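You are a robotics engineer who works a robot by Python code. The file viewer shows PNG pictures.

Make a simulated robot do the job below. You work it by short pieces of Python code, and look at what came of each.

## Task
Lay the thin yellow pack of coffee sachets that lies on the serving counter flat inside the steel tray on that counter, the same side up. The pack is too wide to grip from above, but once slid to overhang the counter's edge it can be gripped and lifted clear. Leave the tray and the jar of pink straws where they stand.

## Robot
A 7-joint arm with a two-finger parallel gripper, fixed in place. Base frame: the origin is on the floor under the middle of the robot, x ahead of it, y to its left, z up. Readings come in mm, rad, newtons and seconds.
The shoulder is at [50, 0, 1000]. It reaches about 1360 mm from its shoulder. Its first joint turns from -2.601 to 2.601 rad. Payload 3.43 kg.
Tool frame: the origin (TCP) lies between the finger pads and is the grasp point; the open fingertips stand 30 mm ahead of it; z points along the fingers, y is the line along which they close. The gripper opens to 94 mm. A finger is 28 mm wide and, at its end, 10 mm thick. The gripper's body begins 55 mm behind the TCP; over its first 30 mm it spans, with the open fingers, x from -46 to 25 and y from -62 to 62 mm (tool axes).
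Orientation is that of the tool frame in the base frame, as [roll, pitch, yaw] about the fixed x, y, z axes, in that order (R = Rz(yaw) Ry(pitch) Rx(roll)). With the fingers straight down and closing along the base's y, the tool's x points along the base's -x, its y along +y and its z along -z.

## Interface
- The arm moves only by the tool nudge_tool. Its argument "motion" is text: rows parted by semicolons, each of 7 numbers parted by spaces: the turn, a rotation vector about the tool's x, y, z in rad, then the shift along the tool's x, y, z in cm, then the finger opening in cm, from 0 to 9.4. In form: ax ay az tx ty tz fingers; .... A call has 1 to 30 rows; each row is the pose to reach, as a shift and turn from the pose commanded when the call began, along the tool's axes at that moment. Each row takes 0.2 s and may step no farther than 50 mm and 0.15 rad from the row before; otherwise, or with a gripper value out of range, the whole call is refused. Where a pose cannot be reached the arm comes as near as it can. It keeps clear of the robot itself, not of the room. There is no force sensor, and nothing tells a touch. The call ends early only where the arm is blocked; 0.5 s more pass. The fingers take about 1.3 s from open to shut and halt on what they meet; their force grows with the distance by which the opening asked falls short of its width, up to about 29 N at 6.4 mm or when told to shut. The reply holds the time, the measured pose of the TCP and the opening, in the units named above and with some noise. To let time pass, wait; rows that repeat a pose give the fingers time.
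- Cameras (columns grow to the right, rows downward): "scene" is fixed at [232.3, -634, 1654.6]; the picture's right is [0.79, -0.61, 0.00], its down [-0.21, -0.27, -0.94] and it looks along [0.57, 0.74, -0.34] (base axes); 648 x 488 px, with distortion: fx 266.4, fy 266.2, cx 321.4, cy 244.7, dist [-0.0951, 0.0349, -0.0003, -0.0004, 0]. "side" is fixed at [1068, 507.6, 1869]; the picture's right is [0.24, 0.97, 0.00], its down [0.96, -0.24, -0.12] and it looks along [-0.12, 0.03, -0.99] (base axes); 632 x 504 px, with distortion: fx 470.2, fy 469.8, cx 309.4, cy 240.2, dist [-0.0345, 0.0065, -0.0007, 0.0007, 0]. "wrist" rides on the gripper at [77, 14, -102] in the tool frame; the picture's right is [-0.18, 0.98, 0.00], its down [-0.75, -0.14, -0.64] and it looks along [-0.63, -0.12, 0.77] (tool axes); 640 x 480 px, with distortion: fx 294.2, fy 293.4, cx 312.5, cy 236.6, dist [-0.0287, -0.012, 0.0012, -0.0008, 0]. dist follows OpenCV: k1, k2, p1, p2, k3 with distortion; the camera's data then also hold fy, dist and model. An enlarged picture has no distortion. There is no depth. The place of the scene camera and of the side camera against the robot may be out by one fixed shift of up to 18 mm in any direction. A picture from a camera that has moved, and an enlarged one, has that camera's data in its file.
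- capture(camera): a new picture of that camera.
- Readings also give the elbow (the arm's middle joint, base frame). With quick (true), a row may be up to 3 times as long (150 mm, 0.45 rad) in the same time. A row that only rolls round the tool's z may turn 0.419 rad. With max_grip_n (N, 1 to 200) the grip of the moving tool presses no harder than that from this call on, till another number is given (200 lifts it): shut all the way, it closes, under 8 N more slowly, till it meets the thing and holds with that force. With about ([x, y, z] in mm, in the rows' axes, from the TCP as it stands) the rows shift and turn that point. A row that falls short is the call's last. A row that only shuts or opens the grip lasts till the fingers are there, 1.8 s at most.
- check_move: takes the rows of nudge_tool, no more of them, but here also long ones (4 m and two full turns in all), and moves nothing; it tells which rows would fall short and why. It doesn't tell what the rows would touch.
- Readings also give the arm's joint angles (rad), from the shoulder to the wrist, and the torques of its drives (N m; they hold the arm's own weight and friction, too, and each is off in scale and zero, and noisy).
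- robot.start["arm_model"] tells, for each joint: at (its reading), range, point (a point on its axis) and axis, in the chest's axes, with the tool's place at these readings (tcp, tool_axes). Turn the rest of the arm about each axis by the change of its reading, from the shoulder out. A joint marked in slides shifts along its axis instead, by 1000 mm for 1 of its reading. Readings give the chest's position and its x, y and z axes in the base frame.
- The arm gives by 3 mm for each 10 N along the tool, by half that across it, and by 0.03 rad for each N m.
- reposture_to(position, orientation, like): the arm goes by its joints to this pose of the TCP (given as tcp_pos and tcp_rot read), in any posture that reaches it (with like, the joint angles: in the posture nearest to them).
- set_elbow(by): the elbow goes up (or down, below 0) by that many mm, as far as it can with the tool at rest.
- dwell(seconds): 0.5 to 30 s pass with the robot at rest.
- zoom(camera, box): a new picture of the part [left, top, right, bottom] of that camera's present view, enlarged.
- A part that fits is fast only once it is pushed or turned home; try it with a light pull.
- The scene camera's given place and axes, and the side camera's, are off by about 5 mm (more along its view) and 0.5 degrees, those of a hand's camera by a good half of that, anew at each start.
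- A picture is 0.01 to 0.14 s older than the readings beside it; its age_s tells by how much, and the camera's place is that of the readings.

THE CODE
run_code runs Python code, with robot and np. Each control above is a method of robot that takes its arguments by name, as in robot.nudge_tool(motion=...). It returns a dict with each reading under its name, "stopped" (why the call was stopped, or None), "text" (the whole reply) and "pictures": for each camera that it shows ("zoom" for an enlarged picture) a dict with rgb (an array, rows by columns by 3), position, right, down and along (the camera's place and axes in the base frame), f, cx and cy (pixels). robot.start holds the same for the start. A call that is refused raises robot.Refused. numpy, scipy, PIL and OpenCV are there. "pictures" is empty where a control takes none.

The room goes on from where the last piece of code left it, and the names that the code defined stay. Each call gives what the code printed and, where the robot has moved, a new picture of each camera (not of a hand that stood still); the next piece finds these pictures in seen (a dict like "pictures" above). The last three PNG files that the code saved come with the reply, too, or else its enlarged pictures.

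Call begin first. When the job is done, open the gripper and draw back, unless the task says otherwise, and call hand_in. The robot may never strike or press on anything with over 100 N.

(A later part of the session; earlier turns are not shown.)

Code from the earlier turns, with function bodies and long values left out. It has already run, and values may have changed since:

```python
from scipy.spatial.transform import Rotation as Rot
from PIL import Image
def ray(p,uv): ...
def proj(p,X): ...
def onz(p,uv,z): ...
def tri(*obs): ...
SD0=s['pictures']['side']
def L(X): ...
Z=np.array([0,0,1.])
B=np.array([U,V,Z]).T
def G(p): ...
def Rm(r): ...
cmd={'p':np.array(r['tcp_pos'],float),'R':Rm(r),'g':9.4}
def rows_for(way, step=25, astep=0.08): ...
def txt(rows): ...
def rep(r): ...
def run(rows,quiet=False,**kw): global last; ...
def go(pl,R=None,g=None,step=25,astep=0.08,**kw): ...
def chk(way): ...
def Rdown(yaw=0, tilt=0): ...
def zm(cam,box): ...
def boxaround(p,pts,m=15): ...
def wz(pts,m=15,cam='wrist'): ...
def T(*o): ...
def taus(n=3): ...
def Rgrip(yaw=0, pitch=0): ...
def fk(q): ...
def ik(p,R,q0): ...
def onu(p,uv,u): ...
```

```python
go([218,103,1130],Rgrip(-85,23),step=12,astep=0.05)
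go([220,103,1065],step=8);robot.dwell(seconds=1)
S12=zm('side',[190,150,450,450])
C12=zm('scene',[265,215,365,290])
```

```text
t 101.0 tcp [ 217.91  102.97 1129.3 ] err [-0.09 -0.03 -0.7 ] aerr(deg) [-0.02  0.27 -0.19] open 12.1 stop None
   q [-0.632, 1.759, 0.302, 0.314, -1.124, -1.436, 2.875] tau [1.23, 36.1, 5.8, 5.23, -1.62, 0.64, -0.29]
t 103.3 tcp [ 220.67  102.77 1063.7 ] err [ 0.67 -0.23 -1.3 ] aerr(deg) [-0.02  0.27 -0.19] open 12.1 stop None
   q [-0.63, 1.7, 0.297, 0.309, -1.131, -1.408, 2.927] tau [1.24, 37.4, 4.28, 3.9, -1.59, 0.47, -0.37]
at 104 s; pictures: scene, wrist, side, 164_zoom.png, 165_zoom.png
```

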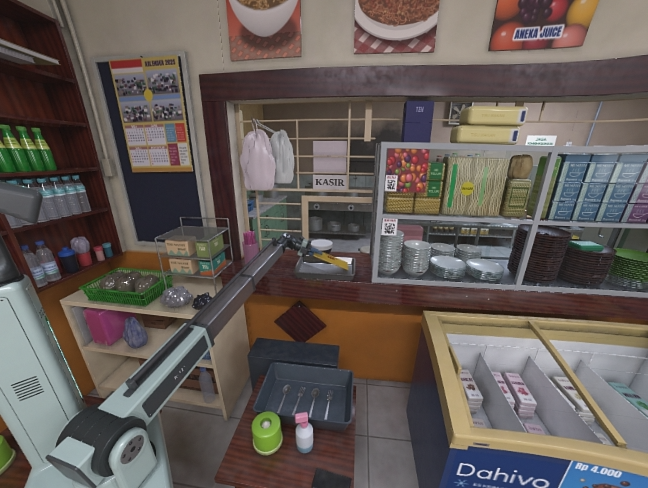

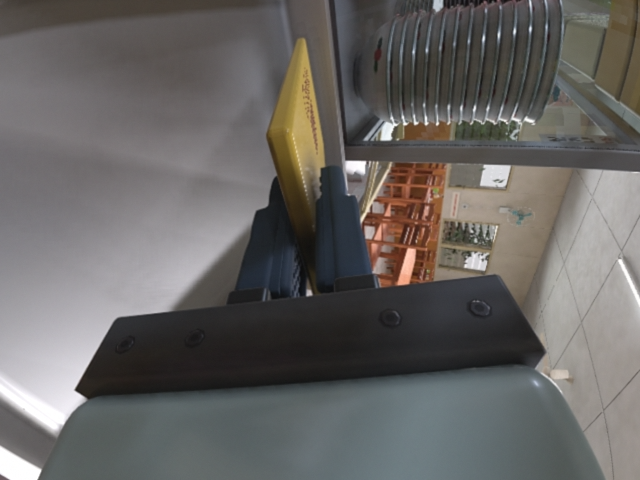

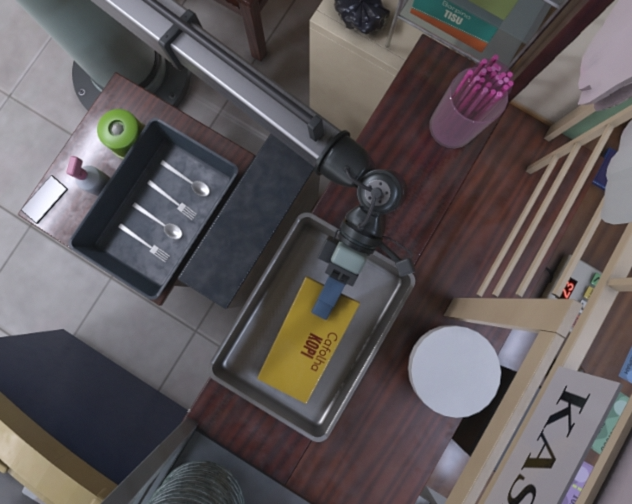

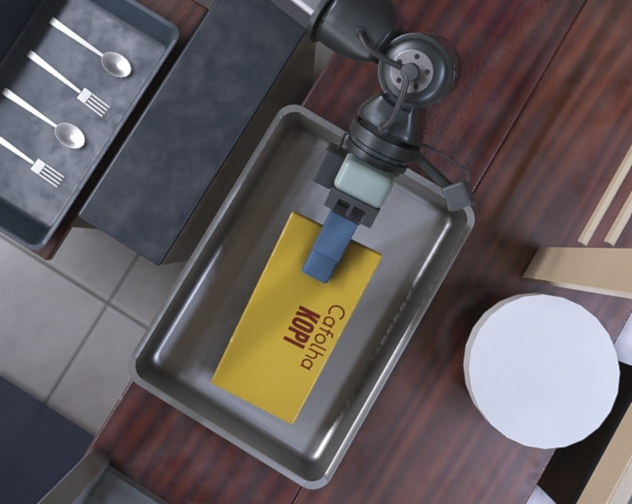

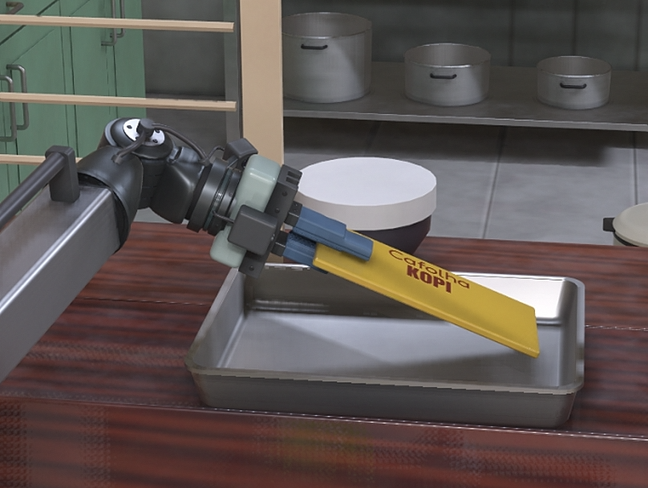

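```python
print('far corners (side frame)',L(onz(S12,(213,380),996)),L(onz(S12,(293,423),996)))
print('tri',T((S12,(213,380)),(C12,(539,352))),T((S12,(293,423)),(C12,(534,308))))
print('rim inner far',L(onz(S12,(200,408),1002)),L(onz(S12,(280,461),1002)),'floor edge',L(onz(S12,(205,392),961)),L(onz(S12,(290,440),961)))
go([220,100,1045],step=5);t0,p,rr=taus(3);print(p,t0,rr['tcp_rot']);R0=Rm(rr)
for zz in np.arange(1041,1029,-1.5):
    go([220,100,zz],quiet=True);t,p,rr=taus(2)
    de=np.degrees(B.T@Rot.from_matrix(Rm(rr)@R0.T).as_rotvec())
    print(zz,p,t-t0,de,rr['opening'])
    if abs(de[1])>0.35 or t0[1]-t[1]>1.0:break
C13=zm('scene',[280,230,360,290])
```

```text
far corners (side frame) [401.7   79.87 996.  ] [394.79 177.42 996.  ]
tri (array([410.09,  80.81, 995.53]), [8.2, 8.2]) (array([402.26, 178.5 , 995.14]), [7.2, 7.2])
rim inner far [ 432.51   83.59 1002.  ] [ 434.2   185.42 1002.  ] floor edge [424.45  79.1  961.  ] [418.85 187.98 961.  ]
t 105.6 tcp [ 221.32  101.15 1044.1 ] err [ 1.32  1.15 -0.9 ] aerr(deg) [-0.14  0.26 -0.19] open 12.1 stop None
   q [-0.63, 1.682, 0.295, 0.307, -1.134, -1.4, 2.943] tau [0.62, 37.33, 3.0, 2.61, -1.55, 0.35, -0.26]
[ 220.97  101.08 1044.4 ] [ 1.12 36.88  3.18  2.8  -1.67  0.46 -0.24] [1.977, 0.0, 0.863]
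1041.0 [ 219.84  100.5  1039.8 ] [-0.3  -0.16 -0.51  0.04 -0.   -0.01 -0.01] [0. 0. 0.] 12.1
1039.5 [ 219.7    99.37 1037.9 ] [ 0.04 -0.03 -0.44  0.55 -0.01  0.01 -0.05] [0. 0. 0.] 12.1
1038.0 [ 220.9   100.58 1037.5 ] [-0.02 -0.7  -0.66  0.18  0.18 -0.05 -0.03] [-0.04 -0.18  0.23] 12.1
1036.5 [ 220.76  100.58 1036.2 ] [ 0.1  -1.43 -0.66 -0.01  0.34 -0.06  0.03] [-0.15 -0.3   0.17] 12.1
at 113 s; pictures: scene, wrist, side, 183_zoom.png
```

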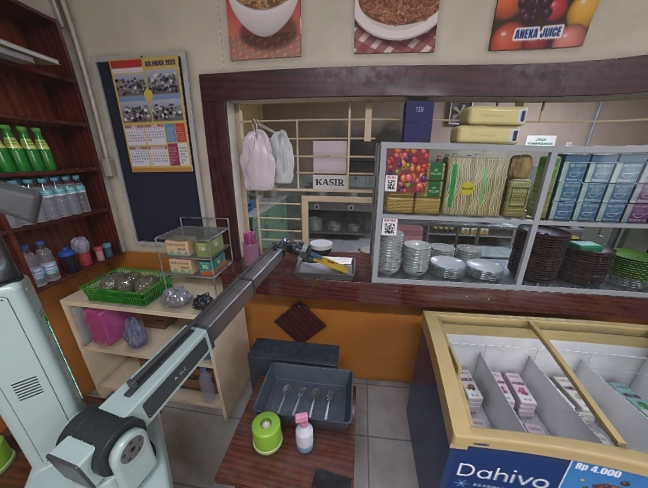

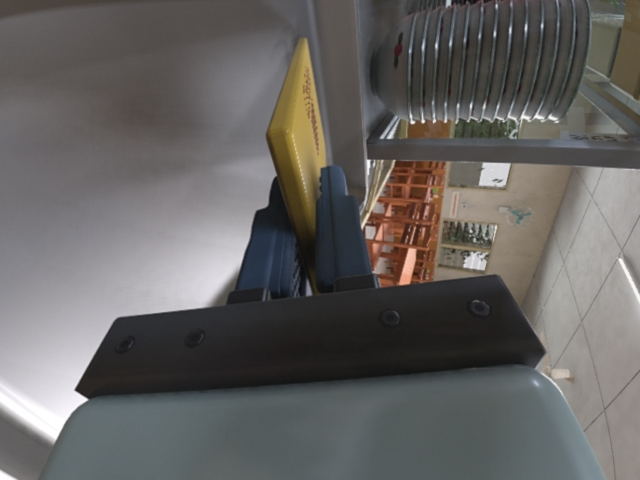

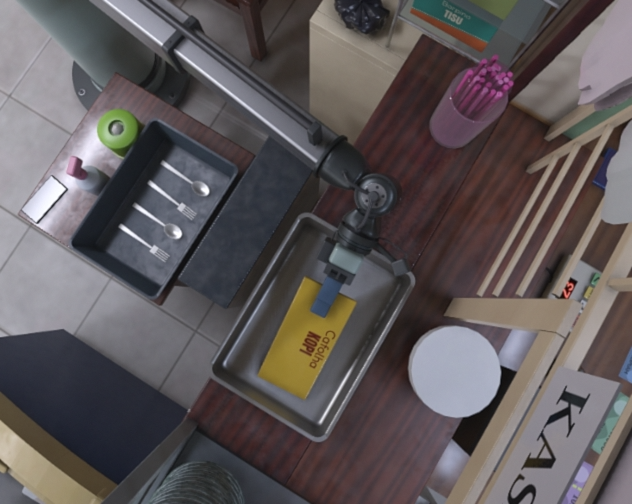

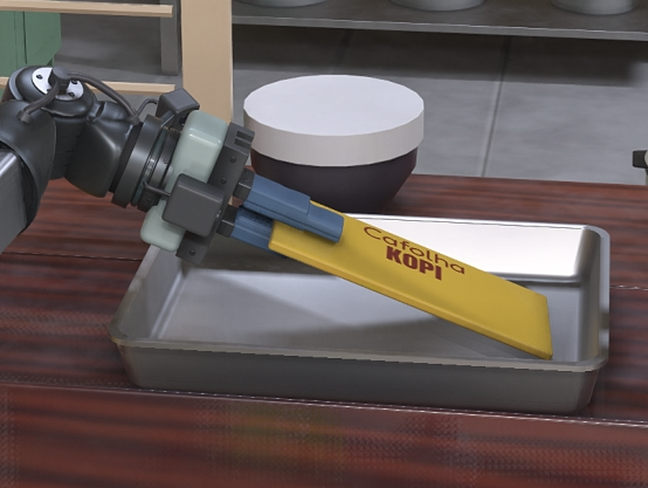

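```python
p_,R_=cmd['p'],cmd['R']
run([(p_,R_,g) for g in np.r_[np.arange(1.6,8.01,0.4)]]);robot.dwell(seconds=1)
C14=zm('scene',[280,230,360,290]);S14=zm('side',[190,190,450,450])
```

```text
t 117.2 tcp [ 220.76  100.72 1034.8 ] err [ 0.76  0.72 -1.7 ] aerr(deg) [-0.28 -0.04 -0.02] open 79.8 stop None
   q [-0.63, 1.674, 0.295, 0.307, -1.14, -1.398, 2.948] tau [1.03, 36.11, 2.59, 2.27, -1.48, 0.42, -0.27]
at 118 s; pictures: scene, wrist, side, 187_zoom.png, 188_zoom.png
```

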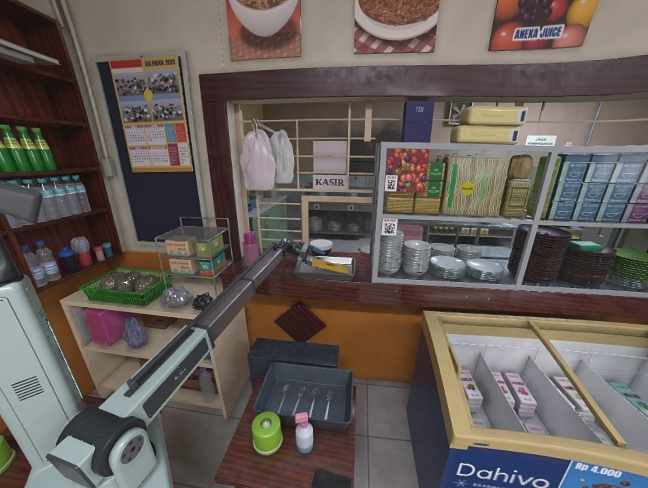

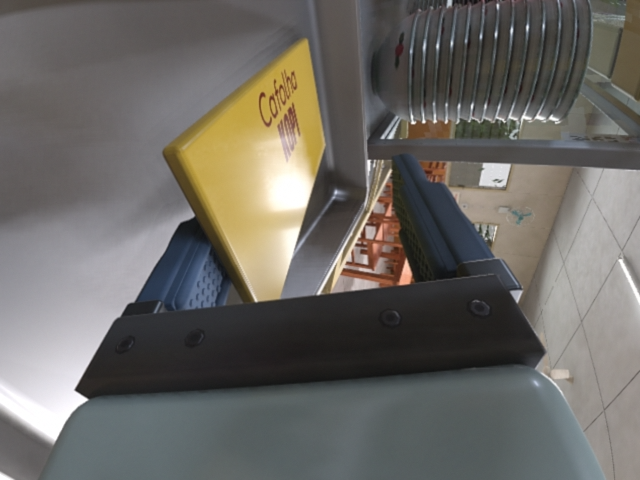

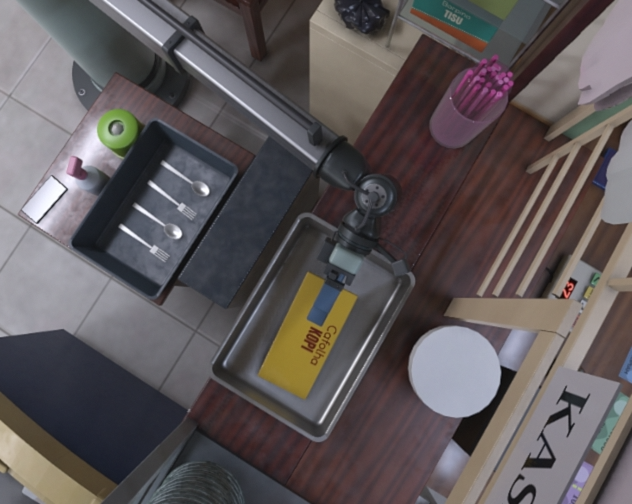

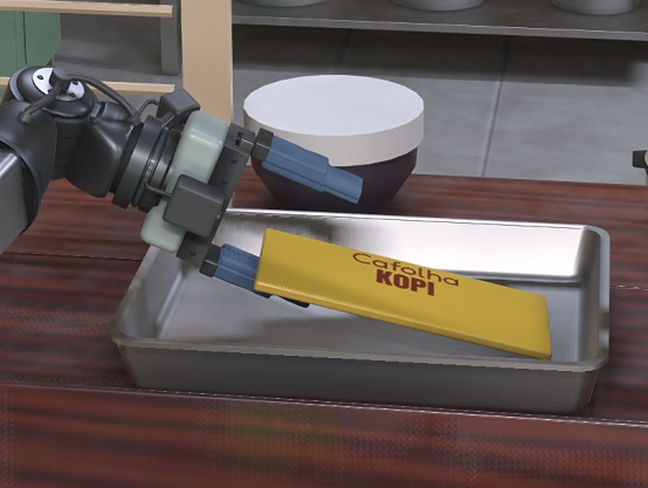

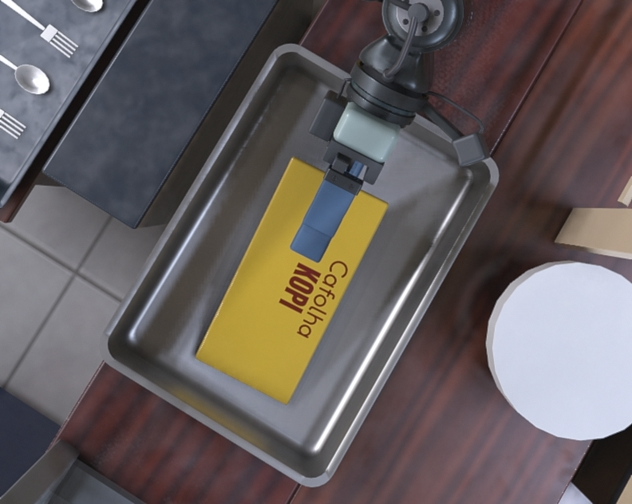

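```python
Ct=np.array([0,-38,-14.]);C=cmd['p']+cmd['R']@Ct;print(L(C))
dirS=B@np.array([np.sin(np.radians(85)),np.cos(np.radians(85)),0])
rows=[]
for t in np.linspace(0,1,21)[1:]:
    R=Rgrip(-85,23+29*t);rows.append((C-Z*3*t-dirS*0.7*t-R@Ct,R,8.0))
R=rows[-1][1];print('tip outer',L(rows[-1][0]+R@np.array([0,-50,30.])))
print(robot.check_move(motion=txt(rows))['text'])
run(rows);robot.dwell(seconds=1)
C15=zm('scene',[280,230,360,290]);S15=zm('side',[190,190,450,450])
```

```text
[ 192.37   97.58 1006.99]
tip outer [209.24  99.06 961.93]
every row is in reach
t 122.7 tcp [ 231.07  101.5  1016.7 ] err [0.98 0.61 0.35] aerr(deg) [-0.19  0.19  0.1 ] open 79.8 stop None
   q [-0.567, 1.726, 0.307, 0.319, -0.628, -1.515, 2.808] tau [0.62, 36.35, 4.31, 3.56, -1.09, 0.32, -0.32]
at 124 s; pictures: scene, wrist, side, 193_zoom.png, 194_zoom.png
```

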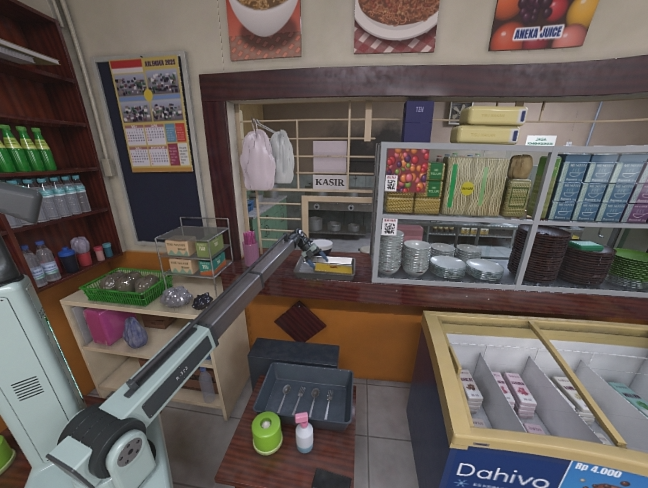

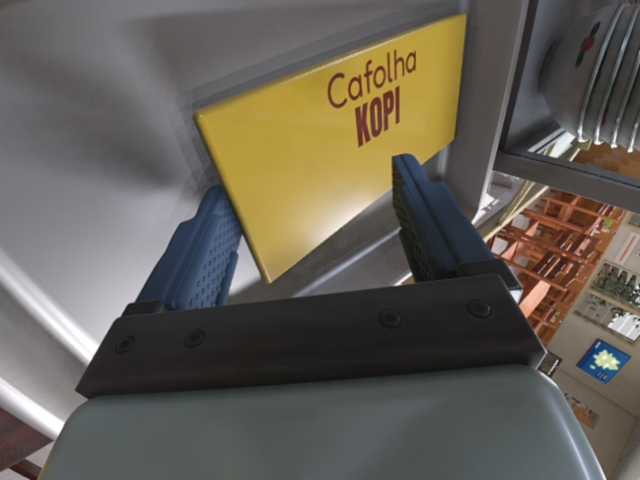

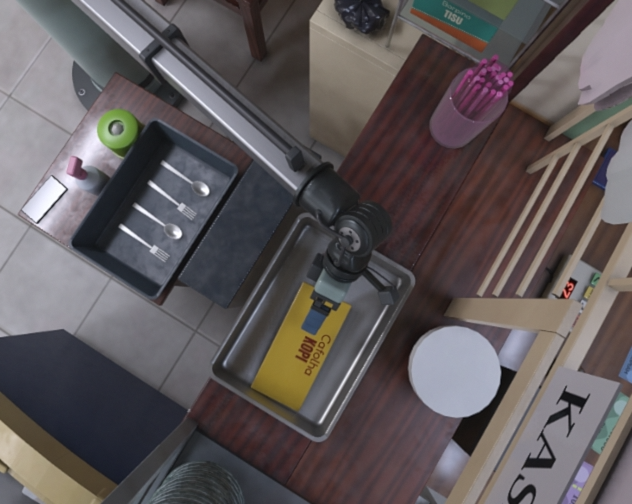

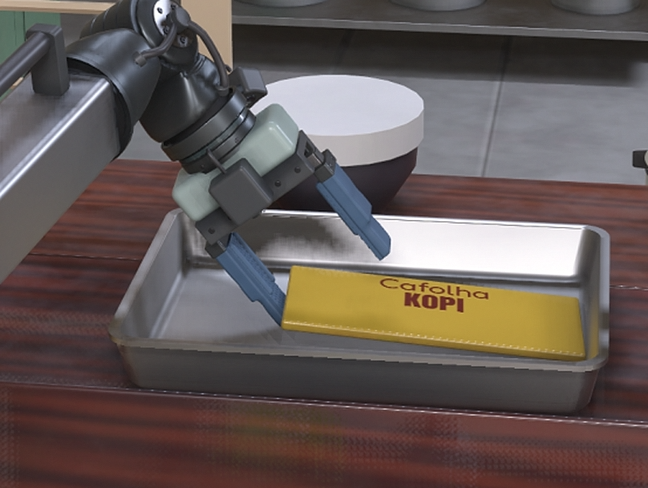

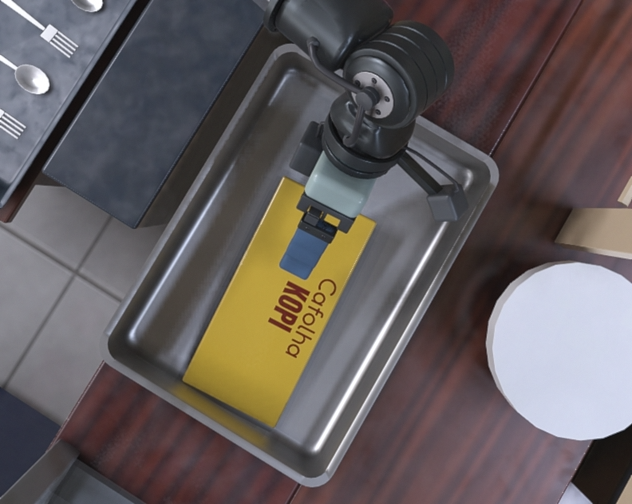

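```python
p_=cmd['p'].copy();R_=cmd['R']
rows=[(p_-Z*3*min(1,i/2)-dirS*1.5*i,R_,8.0) for i in range(1,15)]
run(rows);robot.dwell(seconds=1)
C16=zm('scene',[280,230,360,290]);S16=zm('side',[190,190,450,450])
```

```text
t 126.7 tcp [ 209.87  100.09 1012.9 ] err [ 0.7   1.03 -0.45] aerr(deg) [-0.19  0.19  0.1 ] open 79.8 stop None
   q [-0.586, 1.723, 0.305, 0.318, -0.632, -1.524, 2.824] tau [1.55, 35.81, 3.92, 4.3, -1.16, 0.31, -0.18]
at 128 s; pictures: scene, wrist, side, 198_zoom.png, 199_zoom.png
```

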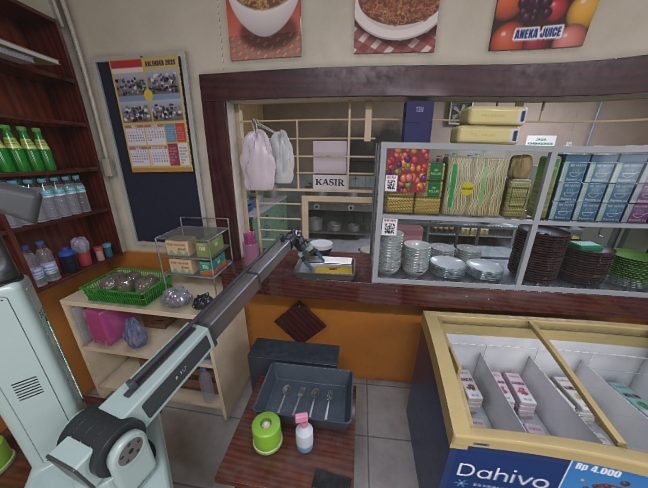

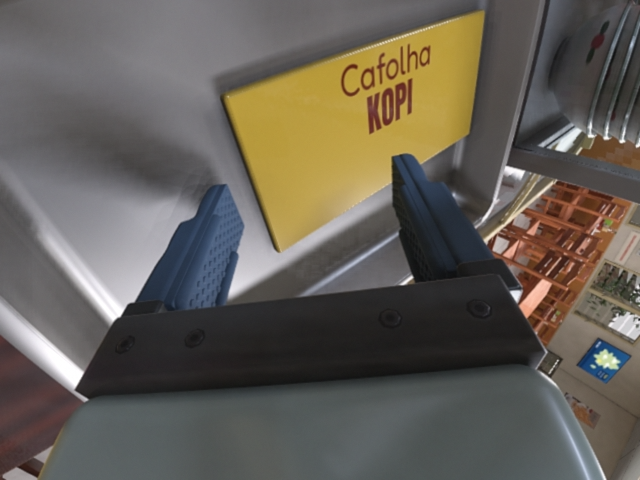

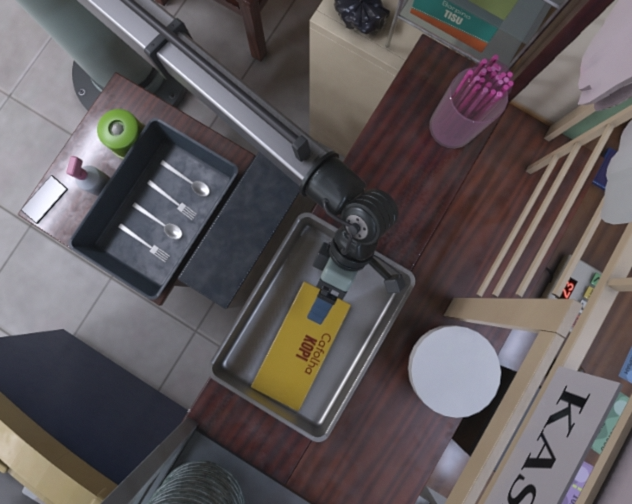

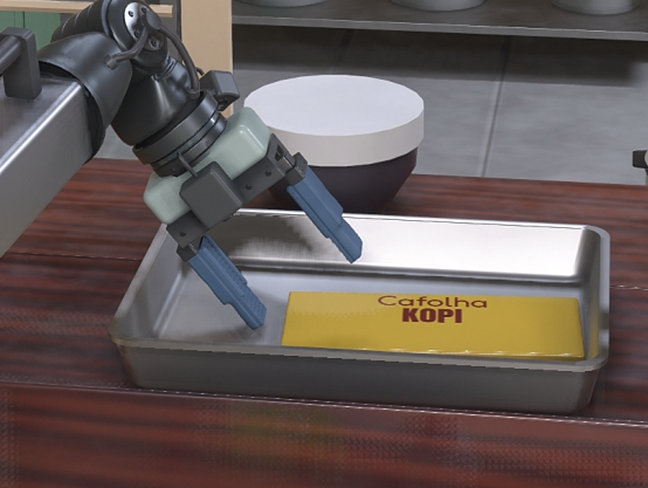

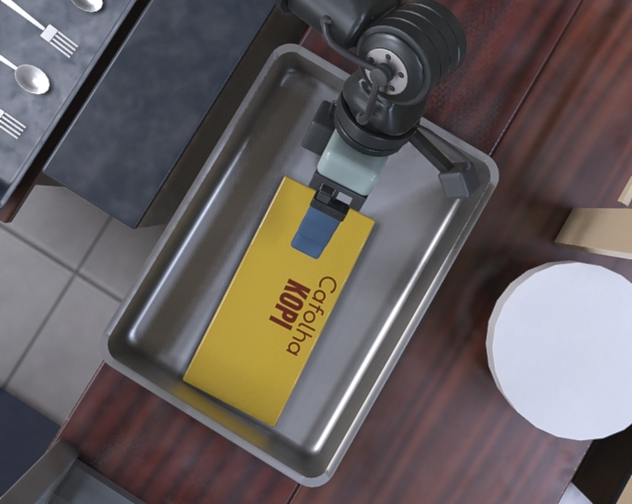

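```python
pl=L(cmd['p']);go(pl+[0,0,90],step=8);robot.dwell(seconds=1)
TP=[[205,45,960],[205,160,960],[440,60,960],[440,180,960]]
A17=wz(TP,10)
go([230,20,1150],Rgrip(-85,70),step=12,astep=0.04);robot.dwell(seconds=1)
A18=wz(TP,10)
C18=zm('scene',[300,245,360,290])
```

```text
t 130.5 tcp [ 210.29  100.37 1101.2 ] err [ 1.12  1.32 -2.15] aerr(deg) [-0.19  0.19  0.1 ] open 79.8 stop None
   q [-0.586, 1.801, 0.314, 0.325, -0.63, -1.588, 2.779] tau [1.21, 36.15, 7.14, 6.43, -1.1, 0.4, -0.33]
t 133.4 tcp [ 228.91   20.3  1149.6 ] err [-1.09  0.3  -0.4 ] aerr(deg) [ 0.06 -0.08  0.21] open 79.8 stop None
   q [-0.503, 1.881, 0.297, 0.307, -0.33, -1.738, 2.695] tau [0.81, 33.68, 10.29, 9.1, -0.88, 0.37, -0.33]
at 134 s; pictures: scene, wrist, side, 204_zoom.png, 208_zoom.png, 209_zoom.png
```

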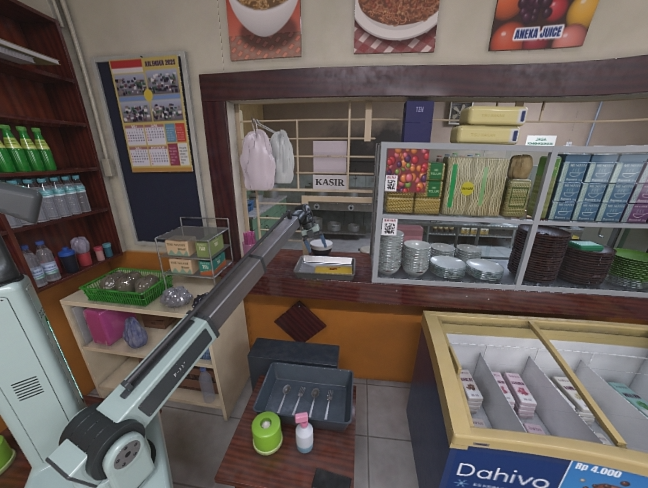

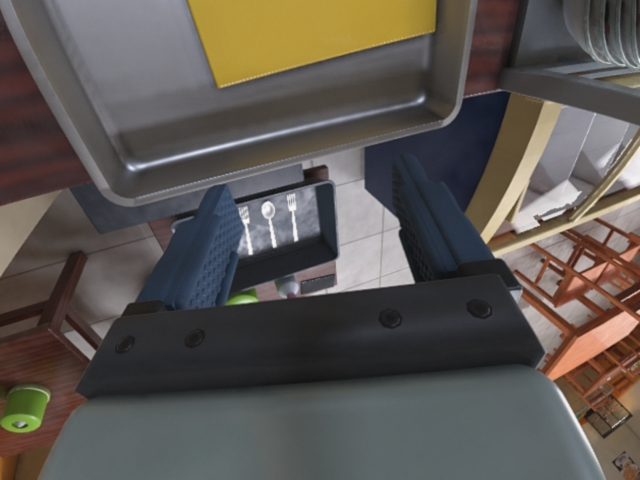

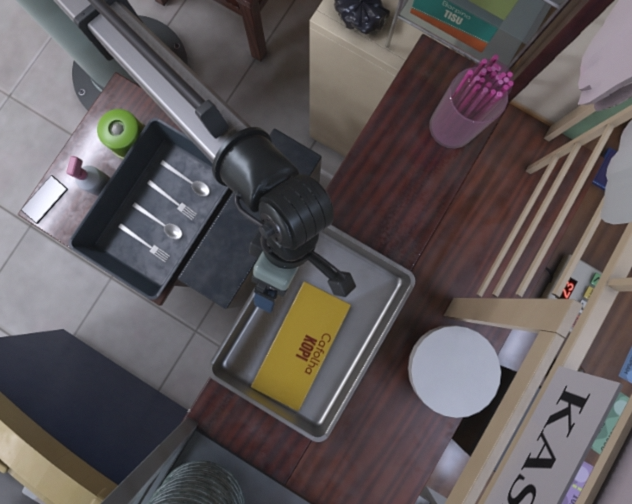

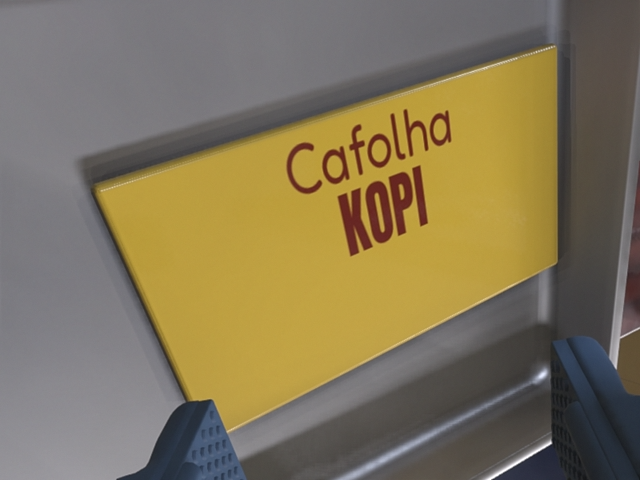

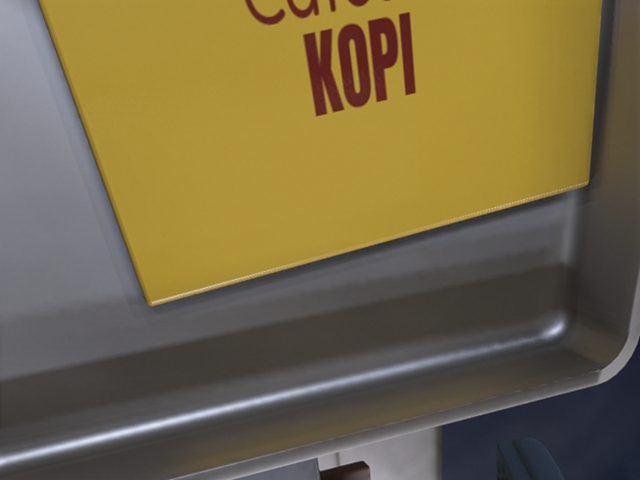

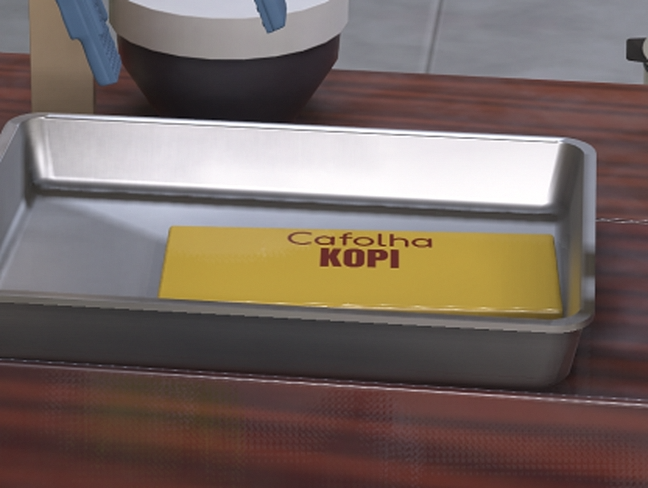

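```python
S18=zm('side',[230,265,370,425])
print('near-front',T((S16,(285,178)),(C18,(160,297))))
print('near-back ',T((S16,(375,221)),(C18,(170,227))))
print('far-front ',T((S16,(184,381)),(C18,(563,311))))
print('far-back  ',T((S16,(275,427)),(C18,(554,235))))
print('wrist far-front',T((A17,(557,264)),(A18,(589,183))),'K',T((A17,(352,256)),(A18,(317,116))),'I',T((A17,(428,224)),(A18,(416,93))))
print([L(onz(A18,uv,963)) for uv in [(151,305),(589,183)]],[L(onz(A17,uv,963)) for uv in [(97,190),(556,47),(557,264)]])
chk([(G([300,100,1080]),Rgrip(-85,80),4.5),(G([300,108,990]),Rgrip(-85,80),4.5)])
chk([(G([280,60,1080]),Rgrip(-85,90),4.5),(G([280,95,990]),Rgrip(-85,90),4.5)])
```

```text
near-front (array([219.12,  60.92, 974.12]), [7.2, 7.2])
near-back  (array([208.89, 158.58, 970.46]), [7.4, 7.4])
far-front  (array([435.74,  79.56, 969.83]), [6.2, 6.2])
far-back   (array([427.2 , 177.34, 969.07]), [7.0, 7.0])
wrist far-front (array([430.51,  69.62, 965.7 ]), [1.5, 1.5]) K (array([297.48, 105.98, 965.49]), [0.8, 0.8]) I (array([340.48, 109.39, 965.2 ]), [1.1, 1.1])
[array([216.73,  51.34, 963.  ]), array([434.12,  70.37, 963.  ])] [array([206.68, 147.42, 963.  ]), array([423.51, 165.26, 963.  ]), array([432.1 ,  67.64, 963.  ])]
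would fall short: row 1, 2 (row 1: joint 3, 4 at its end (1 is at the shoulder); short by 32.0 mm and 0.035 rad; no clear posture reaches the last pose from here)
would fall short: row 2 (row 2: joint 3, 4 at its end (1 is at the shoulder); short by 49.0 mm and 0.0 rad; no clear posture reaches the last pose from here)
at 134 s; pictures: scene, wrist, side, 211_zoom.png
```

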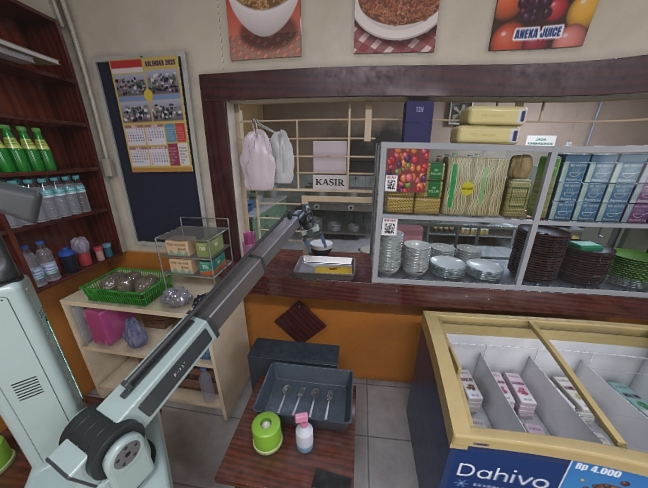

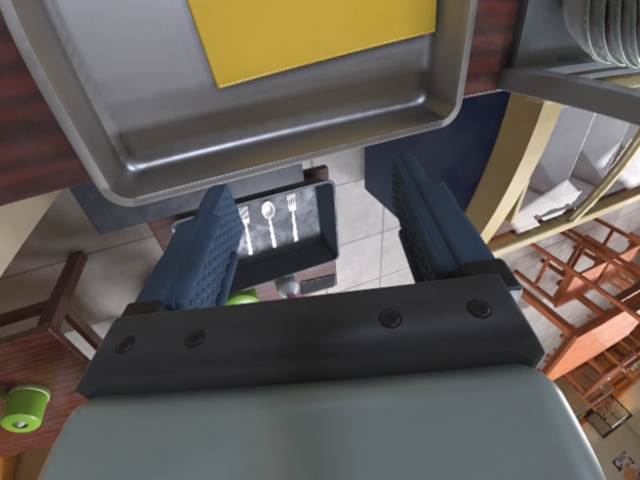

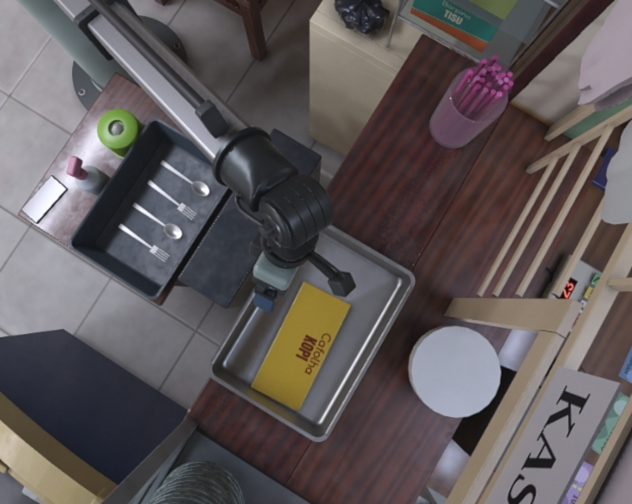

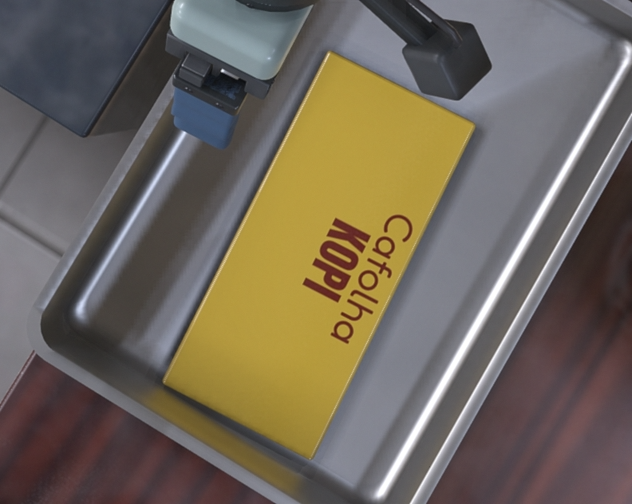

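```python
Rp=Rgrip(-80,62)
chk([(G([270,90,1080]),Rp,0),(G([286,104,1010]),Rp,0),(G([286,104,989]),Rp,0)])
go([270,90,1080],Rp,g=0,step=12);go([286,104,1015],step=10);go([286,104,1000],step=4)
t0,p,rr=taus(3);print(p,t0)
for zz in np.arange(997,987,-1.5):
    go([286,104,zz],quiet=True);t,p,rr=taus(2);F=(t0[1]-t[1])/1.17;print(zz,p,t-t0,'F~%.1f'%F)
    if F>2.5:break
C19=zm('scene',[280,230,360,290])
```

```text
every row is in reach
t 136.7 tcp [ 270.81   91.5  1078.6 ] err [ 0.81  1.5  -1.4 ] aerr(deg) [-0.2   0.15 -0.26] open 10.7 stop None
   q [-0.504, 1.796, 0.318, 0.328, -0.438, -1.574, 2.644] tau [1.05, 36.26, 7.17, 6.42, -0.84, 0.33, -0.18]
t 138.6 tcp [ 287.28  103.9  1012.9 ] err [ 1.28 -0.1  -2.1 ] aerr(deg) [-0.2   0.15 -0.26] open 0.0 stop None
   q [-0.494, 1.737, 0.319, 0.33, -0.436, -1.517, 2.66] tau [0.98, 37.22, 4.88, 4.0, -0.92, 0.51, -0.3]
t 139.7 tcp [287.49 104.12 998.9 ] err [ 1.49  0.12 -1.1 ] aerr(deg) [-0.17 -0.02 -0.2 ] open 0.0 stop None
   q [-0.494, 1.724, 0.318, 0.328, -0.436, -1.504, 2.665] tau [1.02, 37.03, 4.12, 4.38, -0.91, 0.56, -0.29]
[287.49 104.12 999.1 ] [ 0.94 36.87  4.53  4.18 -0.93  0.45 -0.28]
997.0 [285.93 103.54 995.6 ] [ 0.1  -0.38 -0.27 -0.02  0.04  0.01 -0.03] F~0.3
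995.5 [286.5  103.97 995.1 ] [ 0.08 -0.05 -0.47 -0.36  0.06 -0.01 -0.  ] F~0.0
994.0 [287.28 103.48 992.9 ] [ 0.21  0.01 -0.2   0.07  0.04 -0.01  0.  ] F~-0.0
992.5 [285.09 102.55 993.3 ] [-0.81 -3.44 -0.9  -1.16  0.38 -0.14 -0.  ] F~2.9
at 147 s; pictures: scene, wrist, side, 234_zoom.png
```

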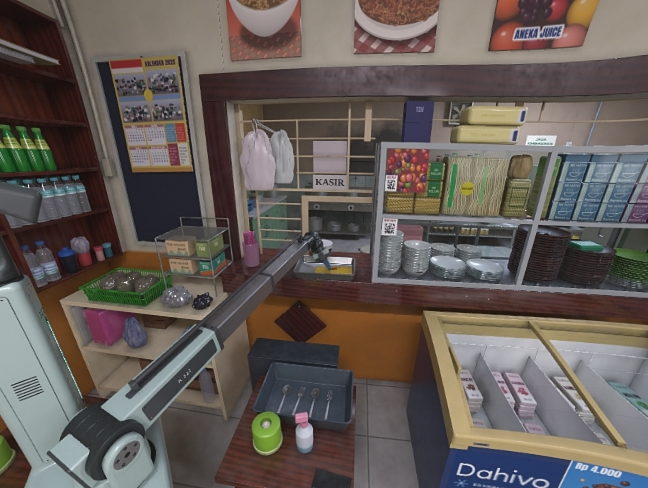

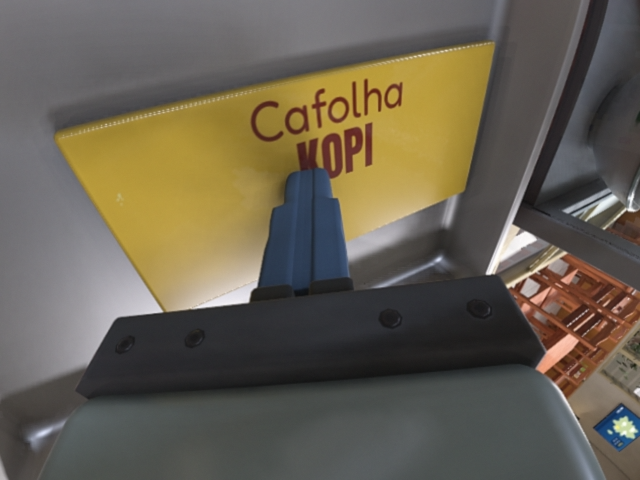

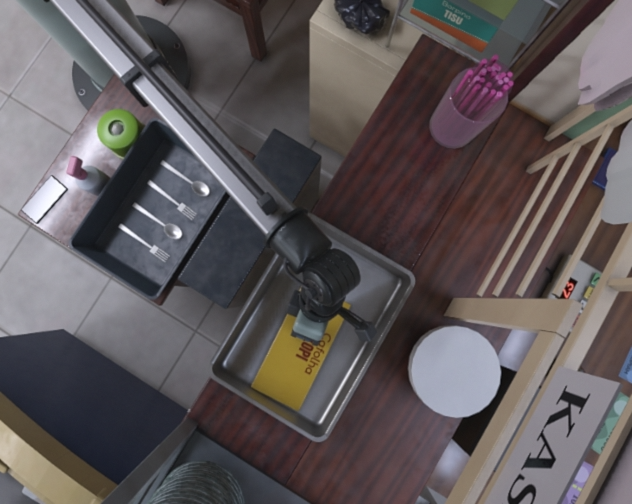

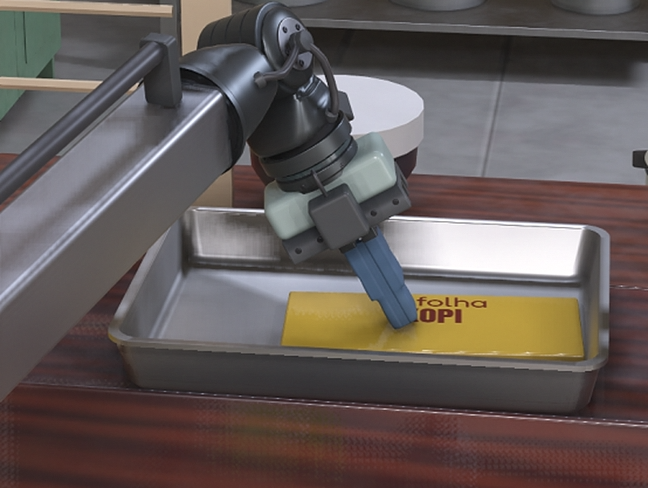

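```python
go([286,104,992],quiet=True);go([274,104,992],step=2);robot.dwell(seconds=0.5)
C20=zm('scene',[280,230,360,290]);S20=zm('side',[190,190,450,450])
```

```text
t 148.8 tcp [276.31 104.61 992.4 ] err [2.31 0.61 0.4 ] aerr(deg) [-0.01 -0.29 -0.26] open 0.0 stop None
   q [-0.503, 1.719, 0.316, 0.326, -0.442, -1.501, 2.677] tau [-0.35, 32.15, 2.72, 2.23, -0.35, 0.05, -0.24]
at 149 s; pictures: scene, wrist, side, 239_zoom.png, 240_zoom.png
```

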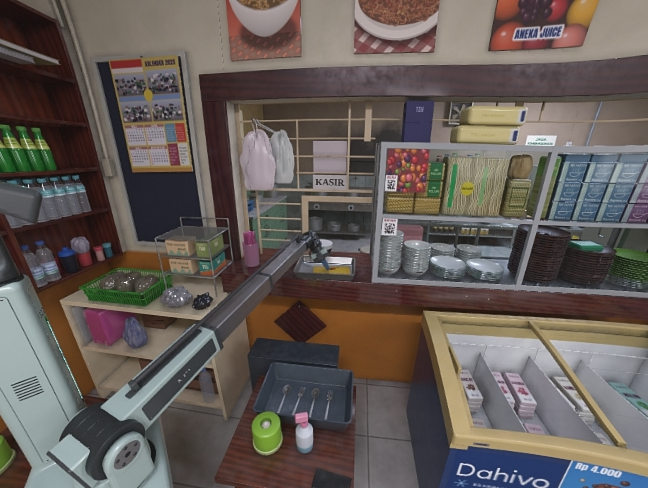

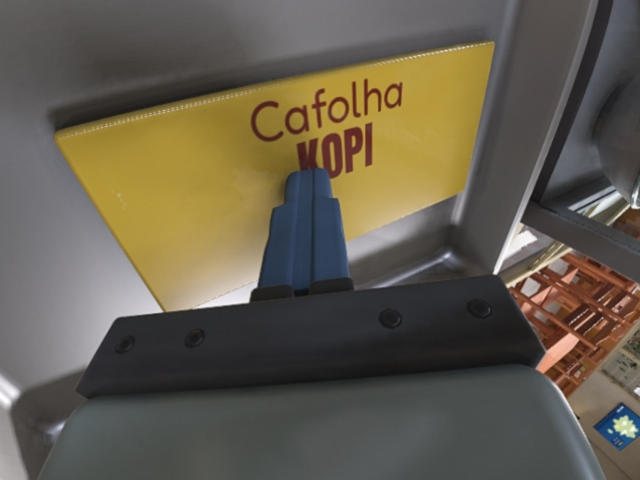

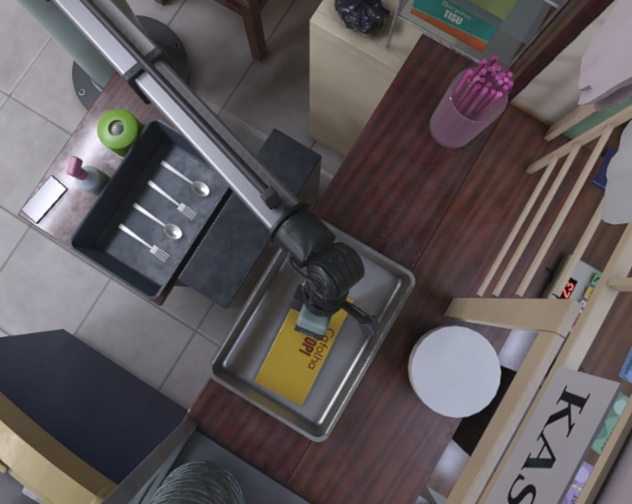

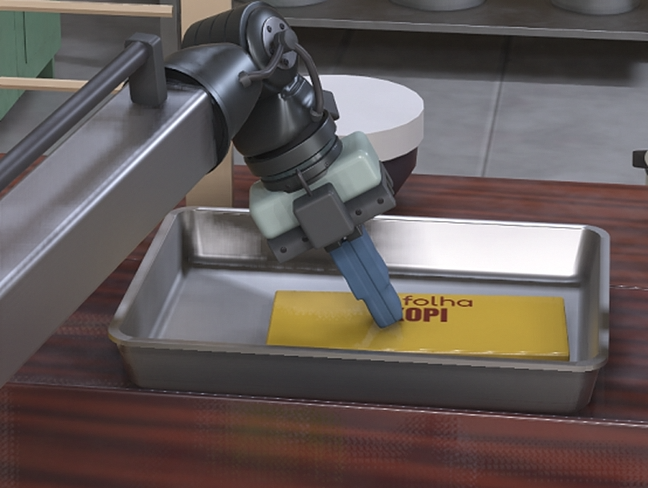

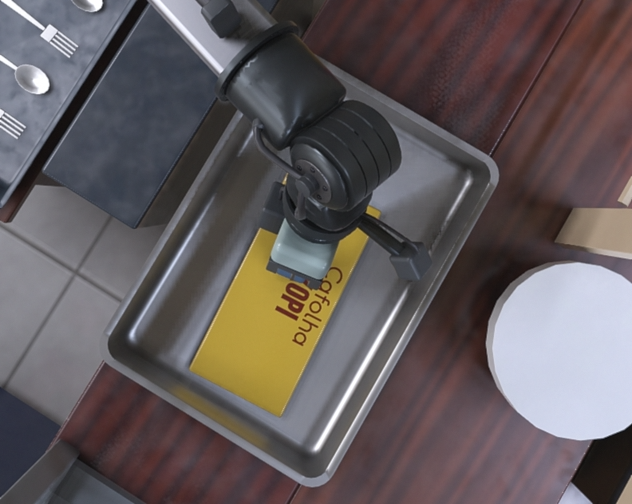

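```python
go([246,104,992],step=3);go([246,104,1005],step=3);go([240,90,1120],step=15)
go([120,-140,1180],g=9.4,step=20,max_grip_n=200);rep(robot.dwell(seconds=3))
S21=zm('side',[190,190,450,450]);C21=zm('scene',[235,215,365,305])
# compare with the start
n=robot.capture(camera='side')['pictures']['side']['rgb']
Image.fromarray(np.hstack([SD0['rgb'],n])).save('before_after.png')
```

```text
t 151.6 tcp [246.33 104.42 993.9 ] err [0.33 0.42 1.9 ] aerr(deg) [-0.03 -0.17 -0.26] open 0.0 stop None
   q [-0.527, 1.721, 0.312, 0.323, -0.447, -1.513, 2.698] tau [-0.49, 31.51, 3.14, 2.55, -0.37, 0.16, -0.29]
t 152.9 tcp [ 244.99  104.34 1004.6 ] err [-1.01  0.34 -0.4 ] aerr(deg) [-0.25  0.08 -0.26] open 0.0 stop None
   q [-0.527, 1.73, 0.314, 0.325, -0.443, -1.524, 2.693] tau [1.06, 36.06, 4.44, 4.13, -0.89, 0.38, -0.26]
t 154.9 tcp [ 239.41   91.3  1118.7 ] err [-0.59  1.3  -1.3 ] aerr(deg) [-0.25  0.08 -0.26] open 0.0 stop None
   q [-0.531, 1.831, 0.318, 0.328, -0.443, -1.616, 2.651] tau [1.12, 35.84, 8.78, 7.66, -0.97, 0.36, -0.27]
t 158.1 tcp [ 120.74 -138.92 1178.7 ] err [ 0.74  1.08 -1.3 ] aerr(deg) [-0.11  0.28  0.03] open 93.4 stop None
   q [-0.597, 1.965, 0.209, 0.218, -0.459, -1.761, 2.649] tau [1.19, 27.55, 13.78, 11.18, -0.89, 0.41, -0.33]
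t 161.1 tcp [ 120.88 -138.92 1177.8 ] err [ 0.88  1.08 -2.2 ] aerr(deg) [-0.22  0.26  0.03] open 93.4 stop None
   q [-0.599, 1.965, 0.209, 0.218, -0.459, -1.763, 2.649] tau [1.03, 27.61, 13.03, 10.65, -0.93, 0.51, -0.31]
at 161 s; pictures: scene, wrist, side, before_after.png
```

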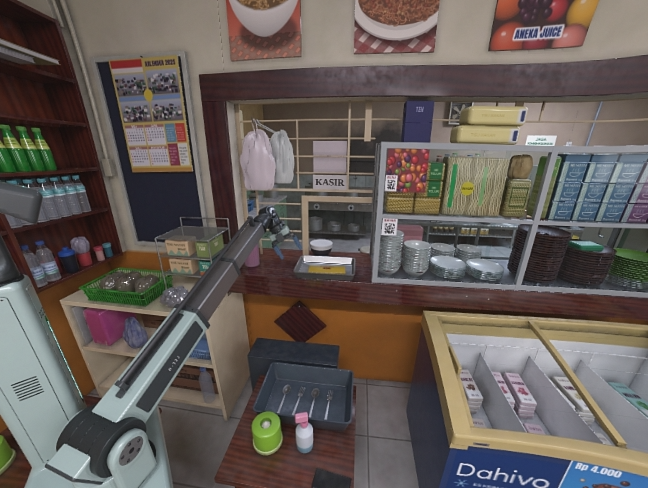

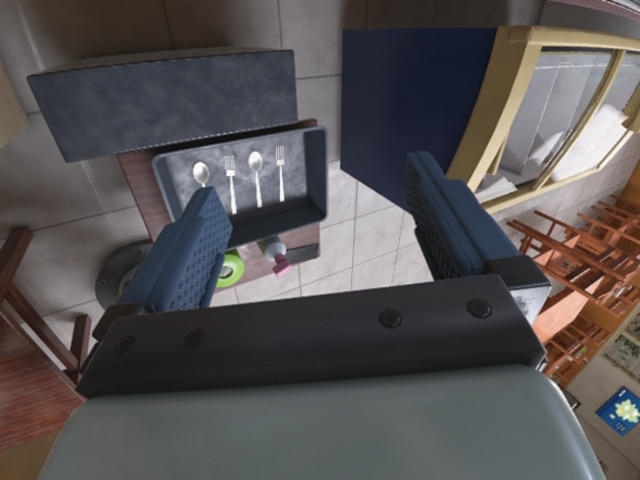

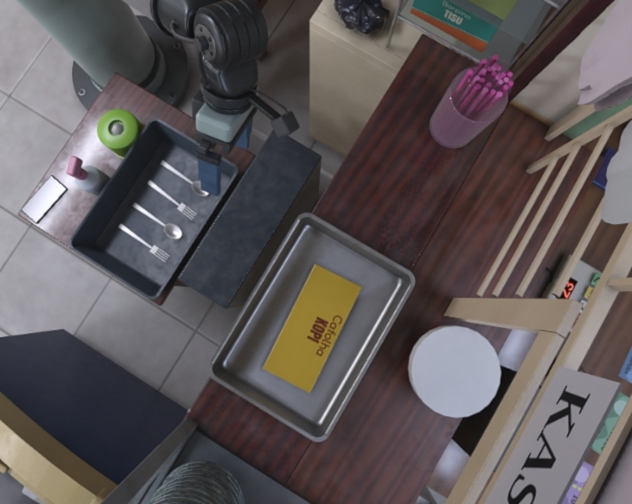

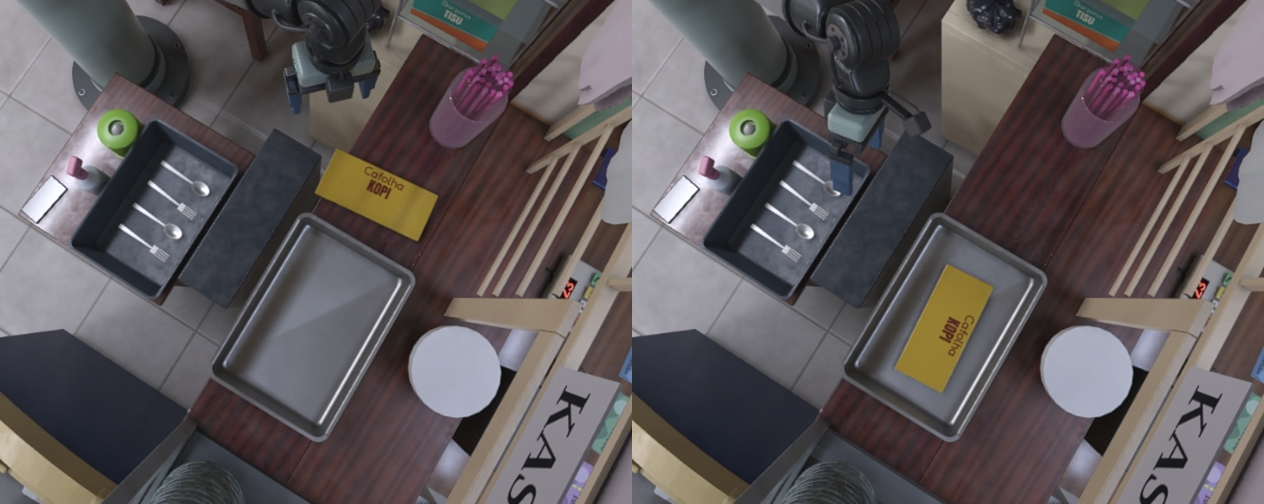

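```python
S22=zm('side',[190,190,450,450]);C22=zm('scene',[235,215,365,305])
```

```text
at 161 s; pictures: 251_zoom.png, 252_zoom.png
```

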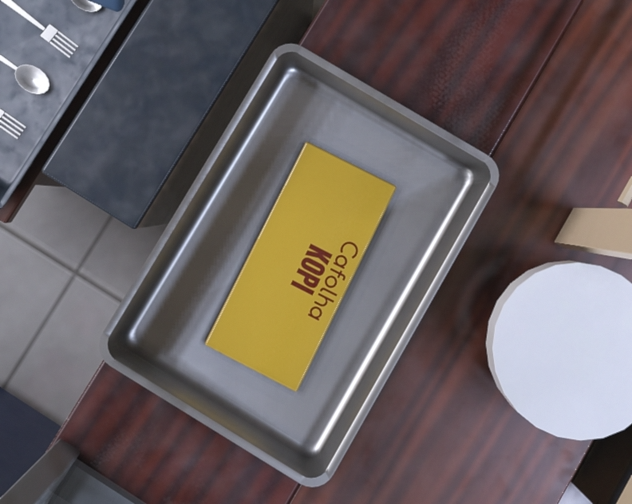

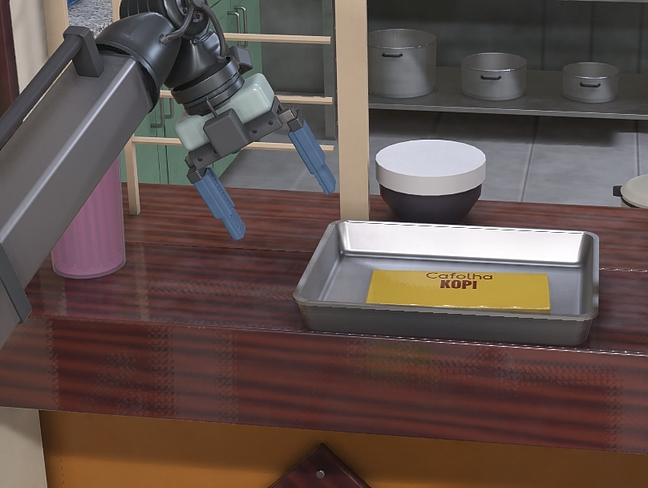

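Request:
hand_in()

```text
Handed in.
```

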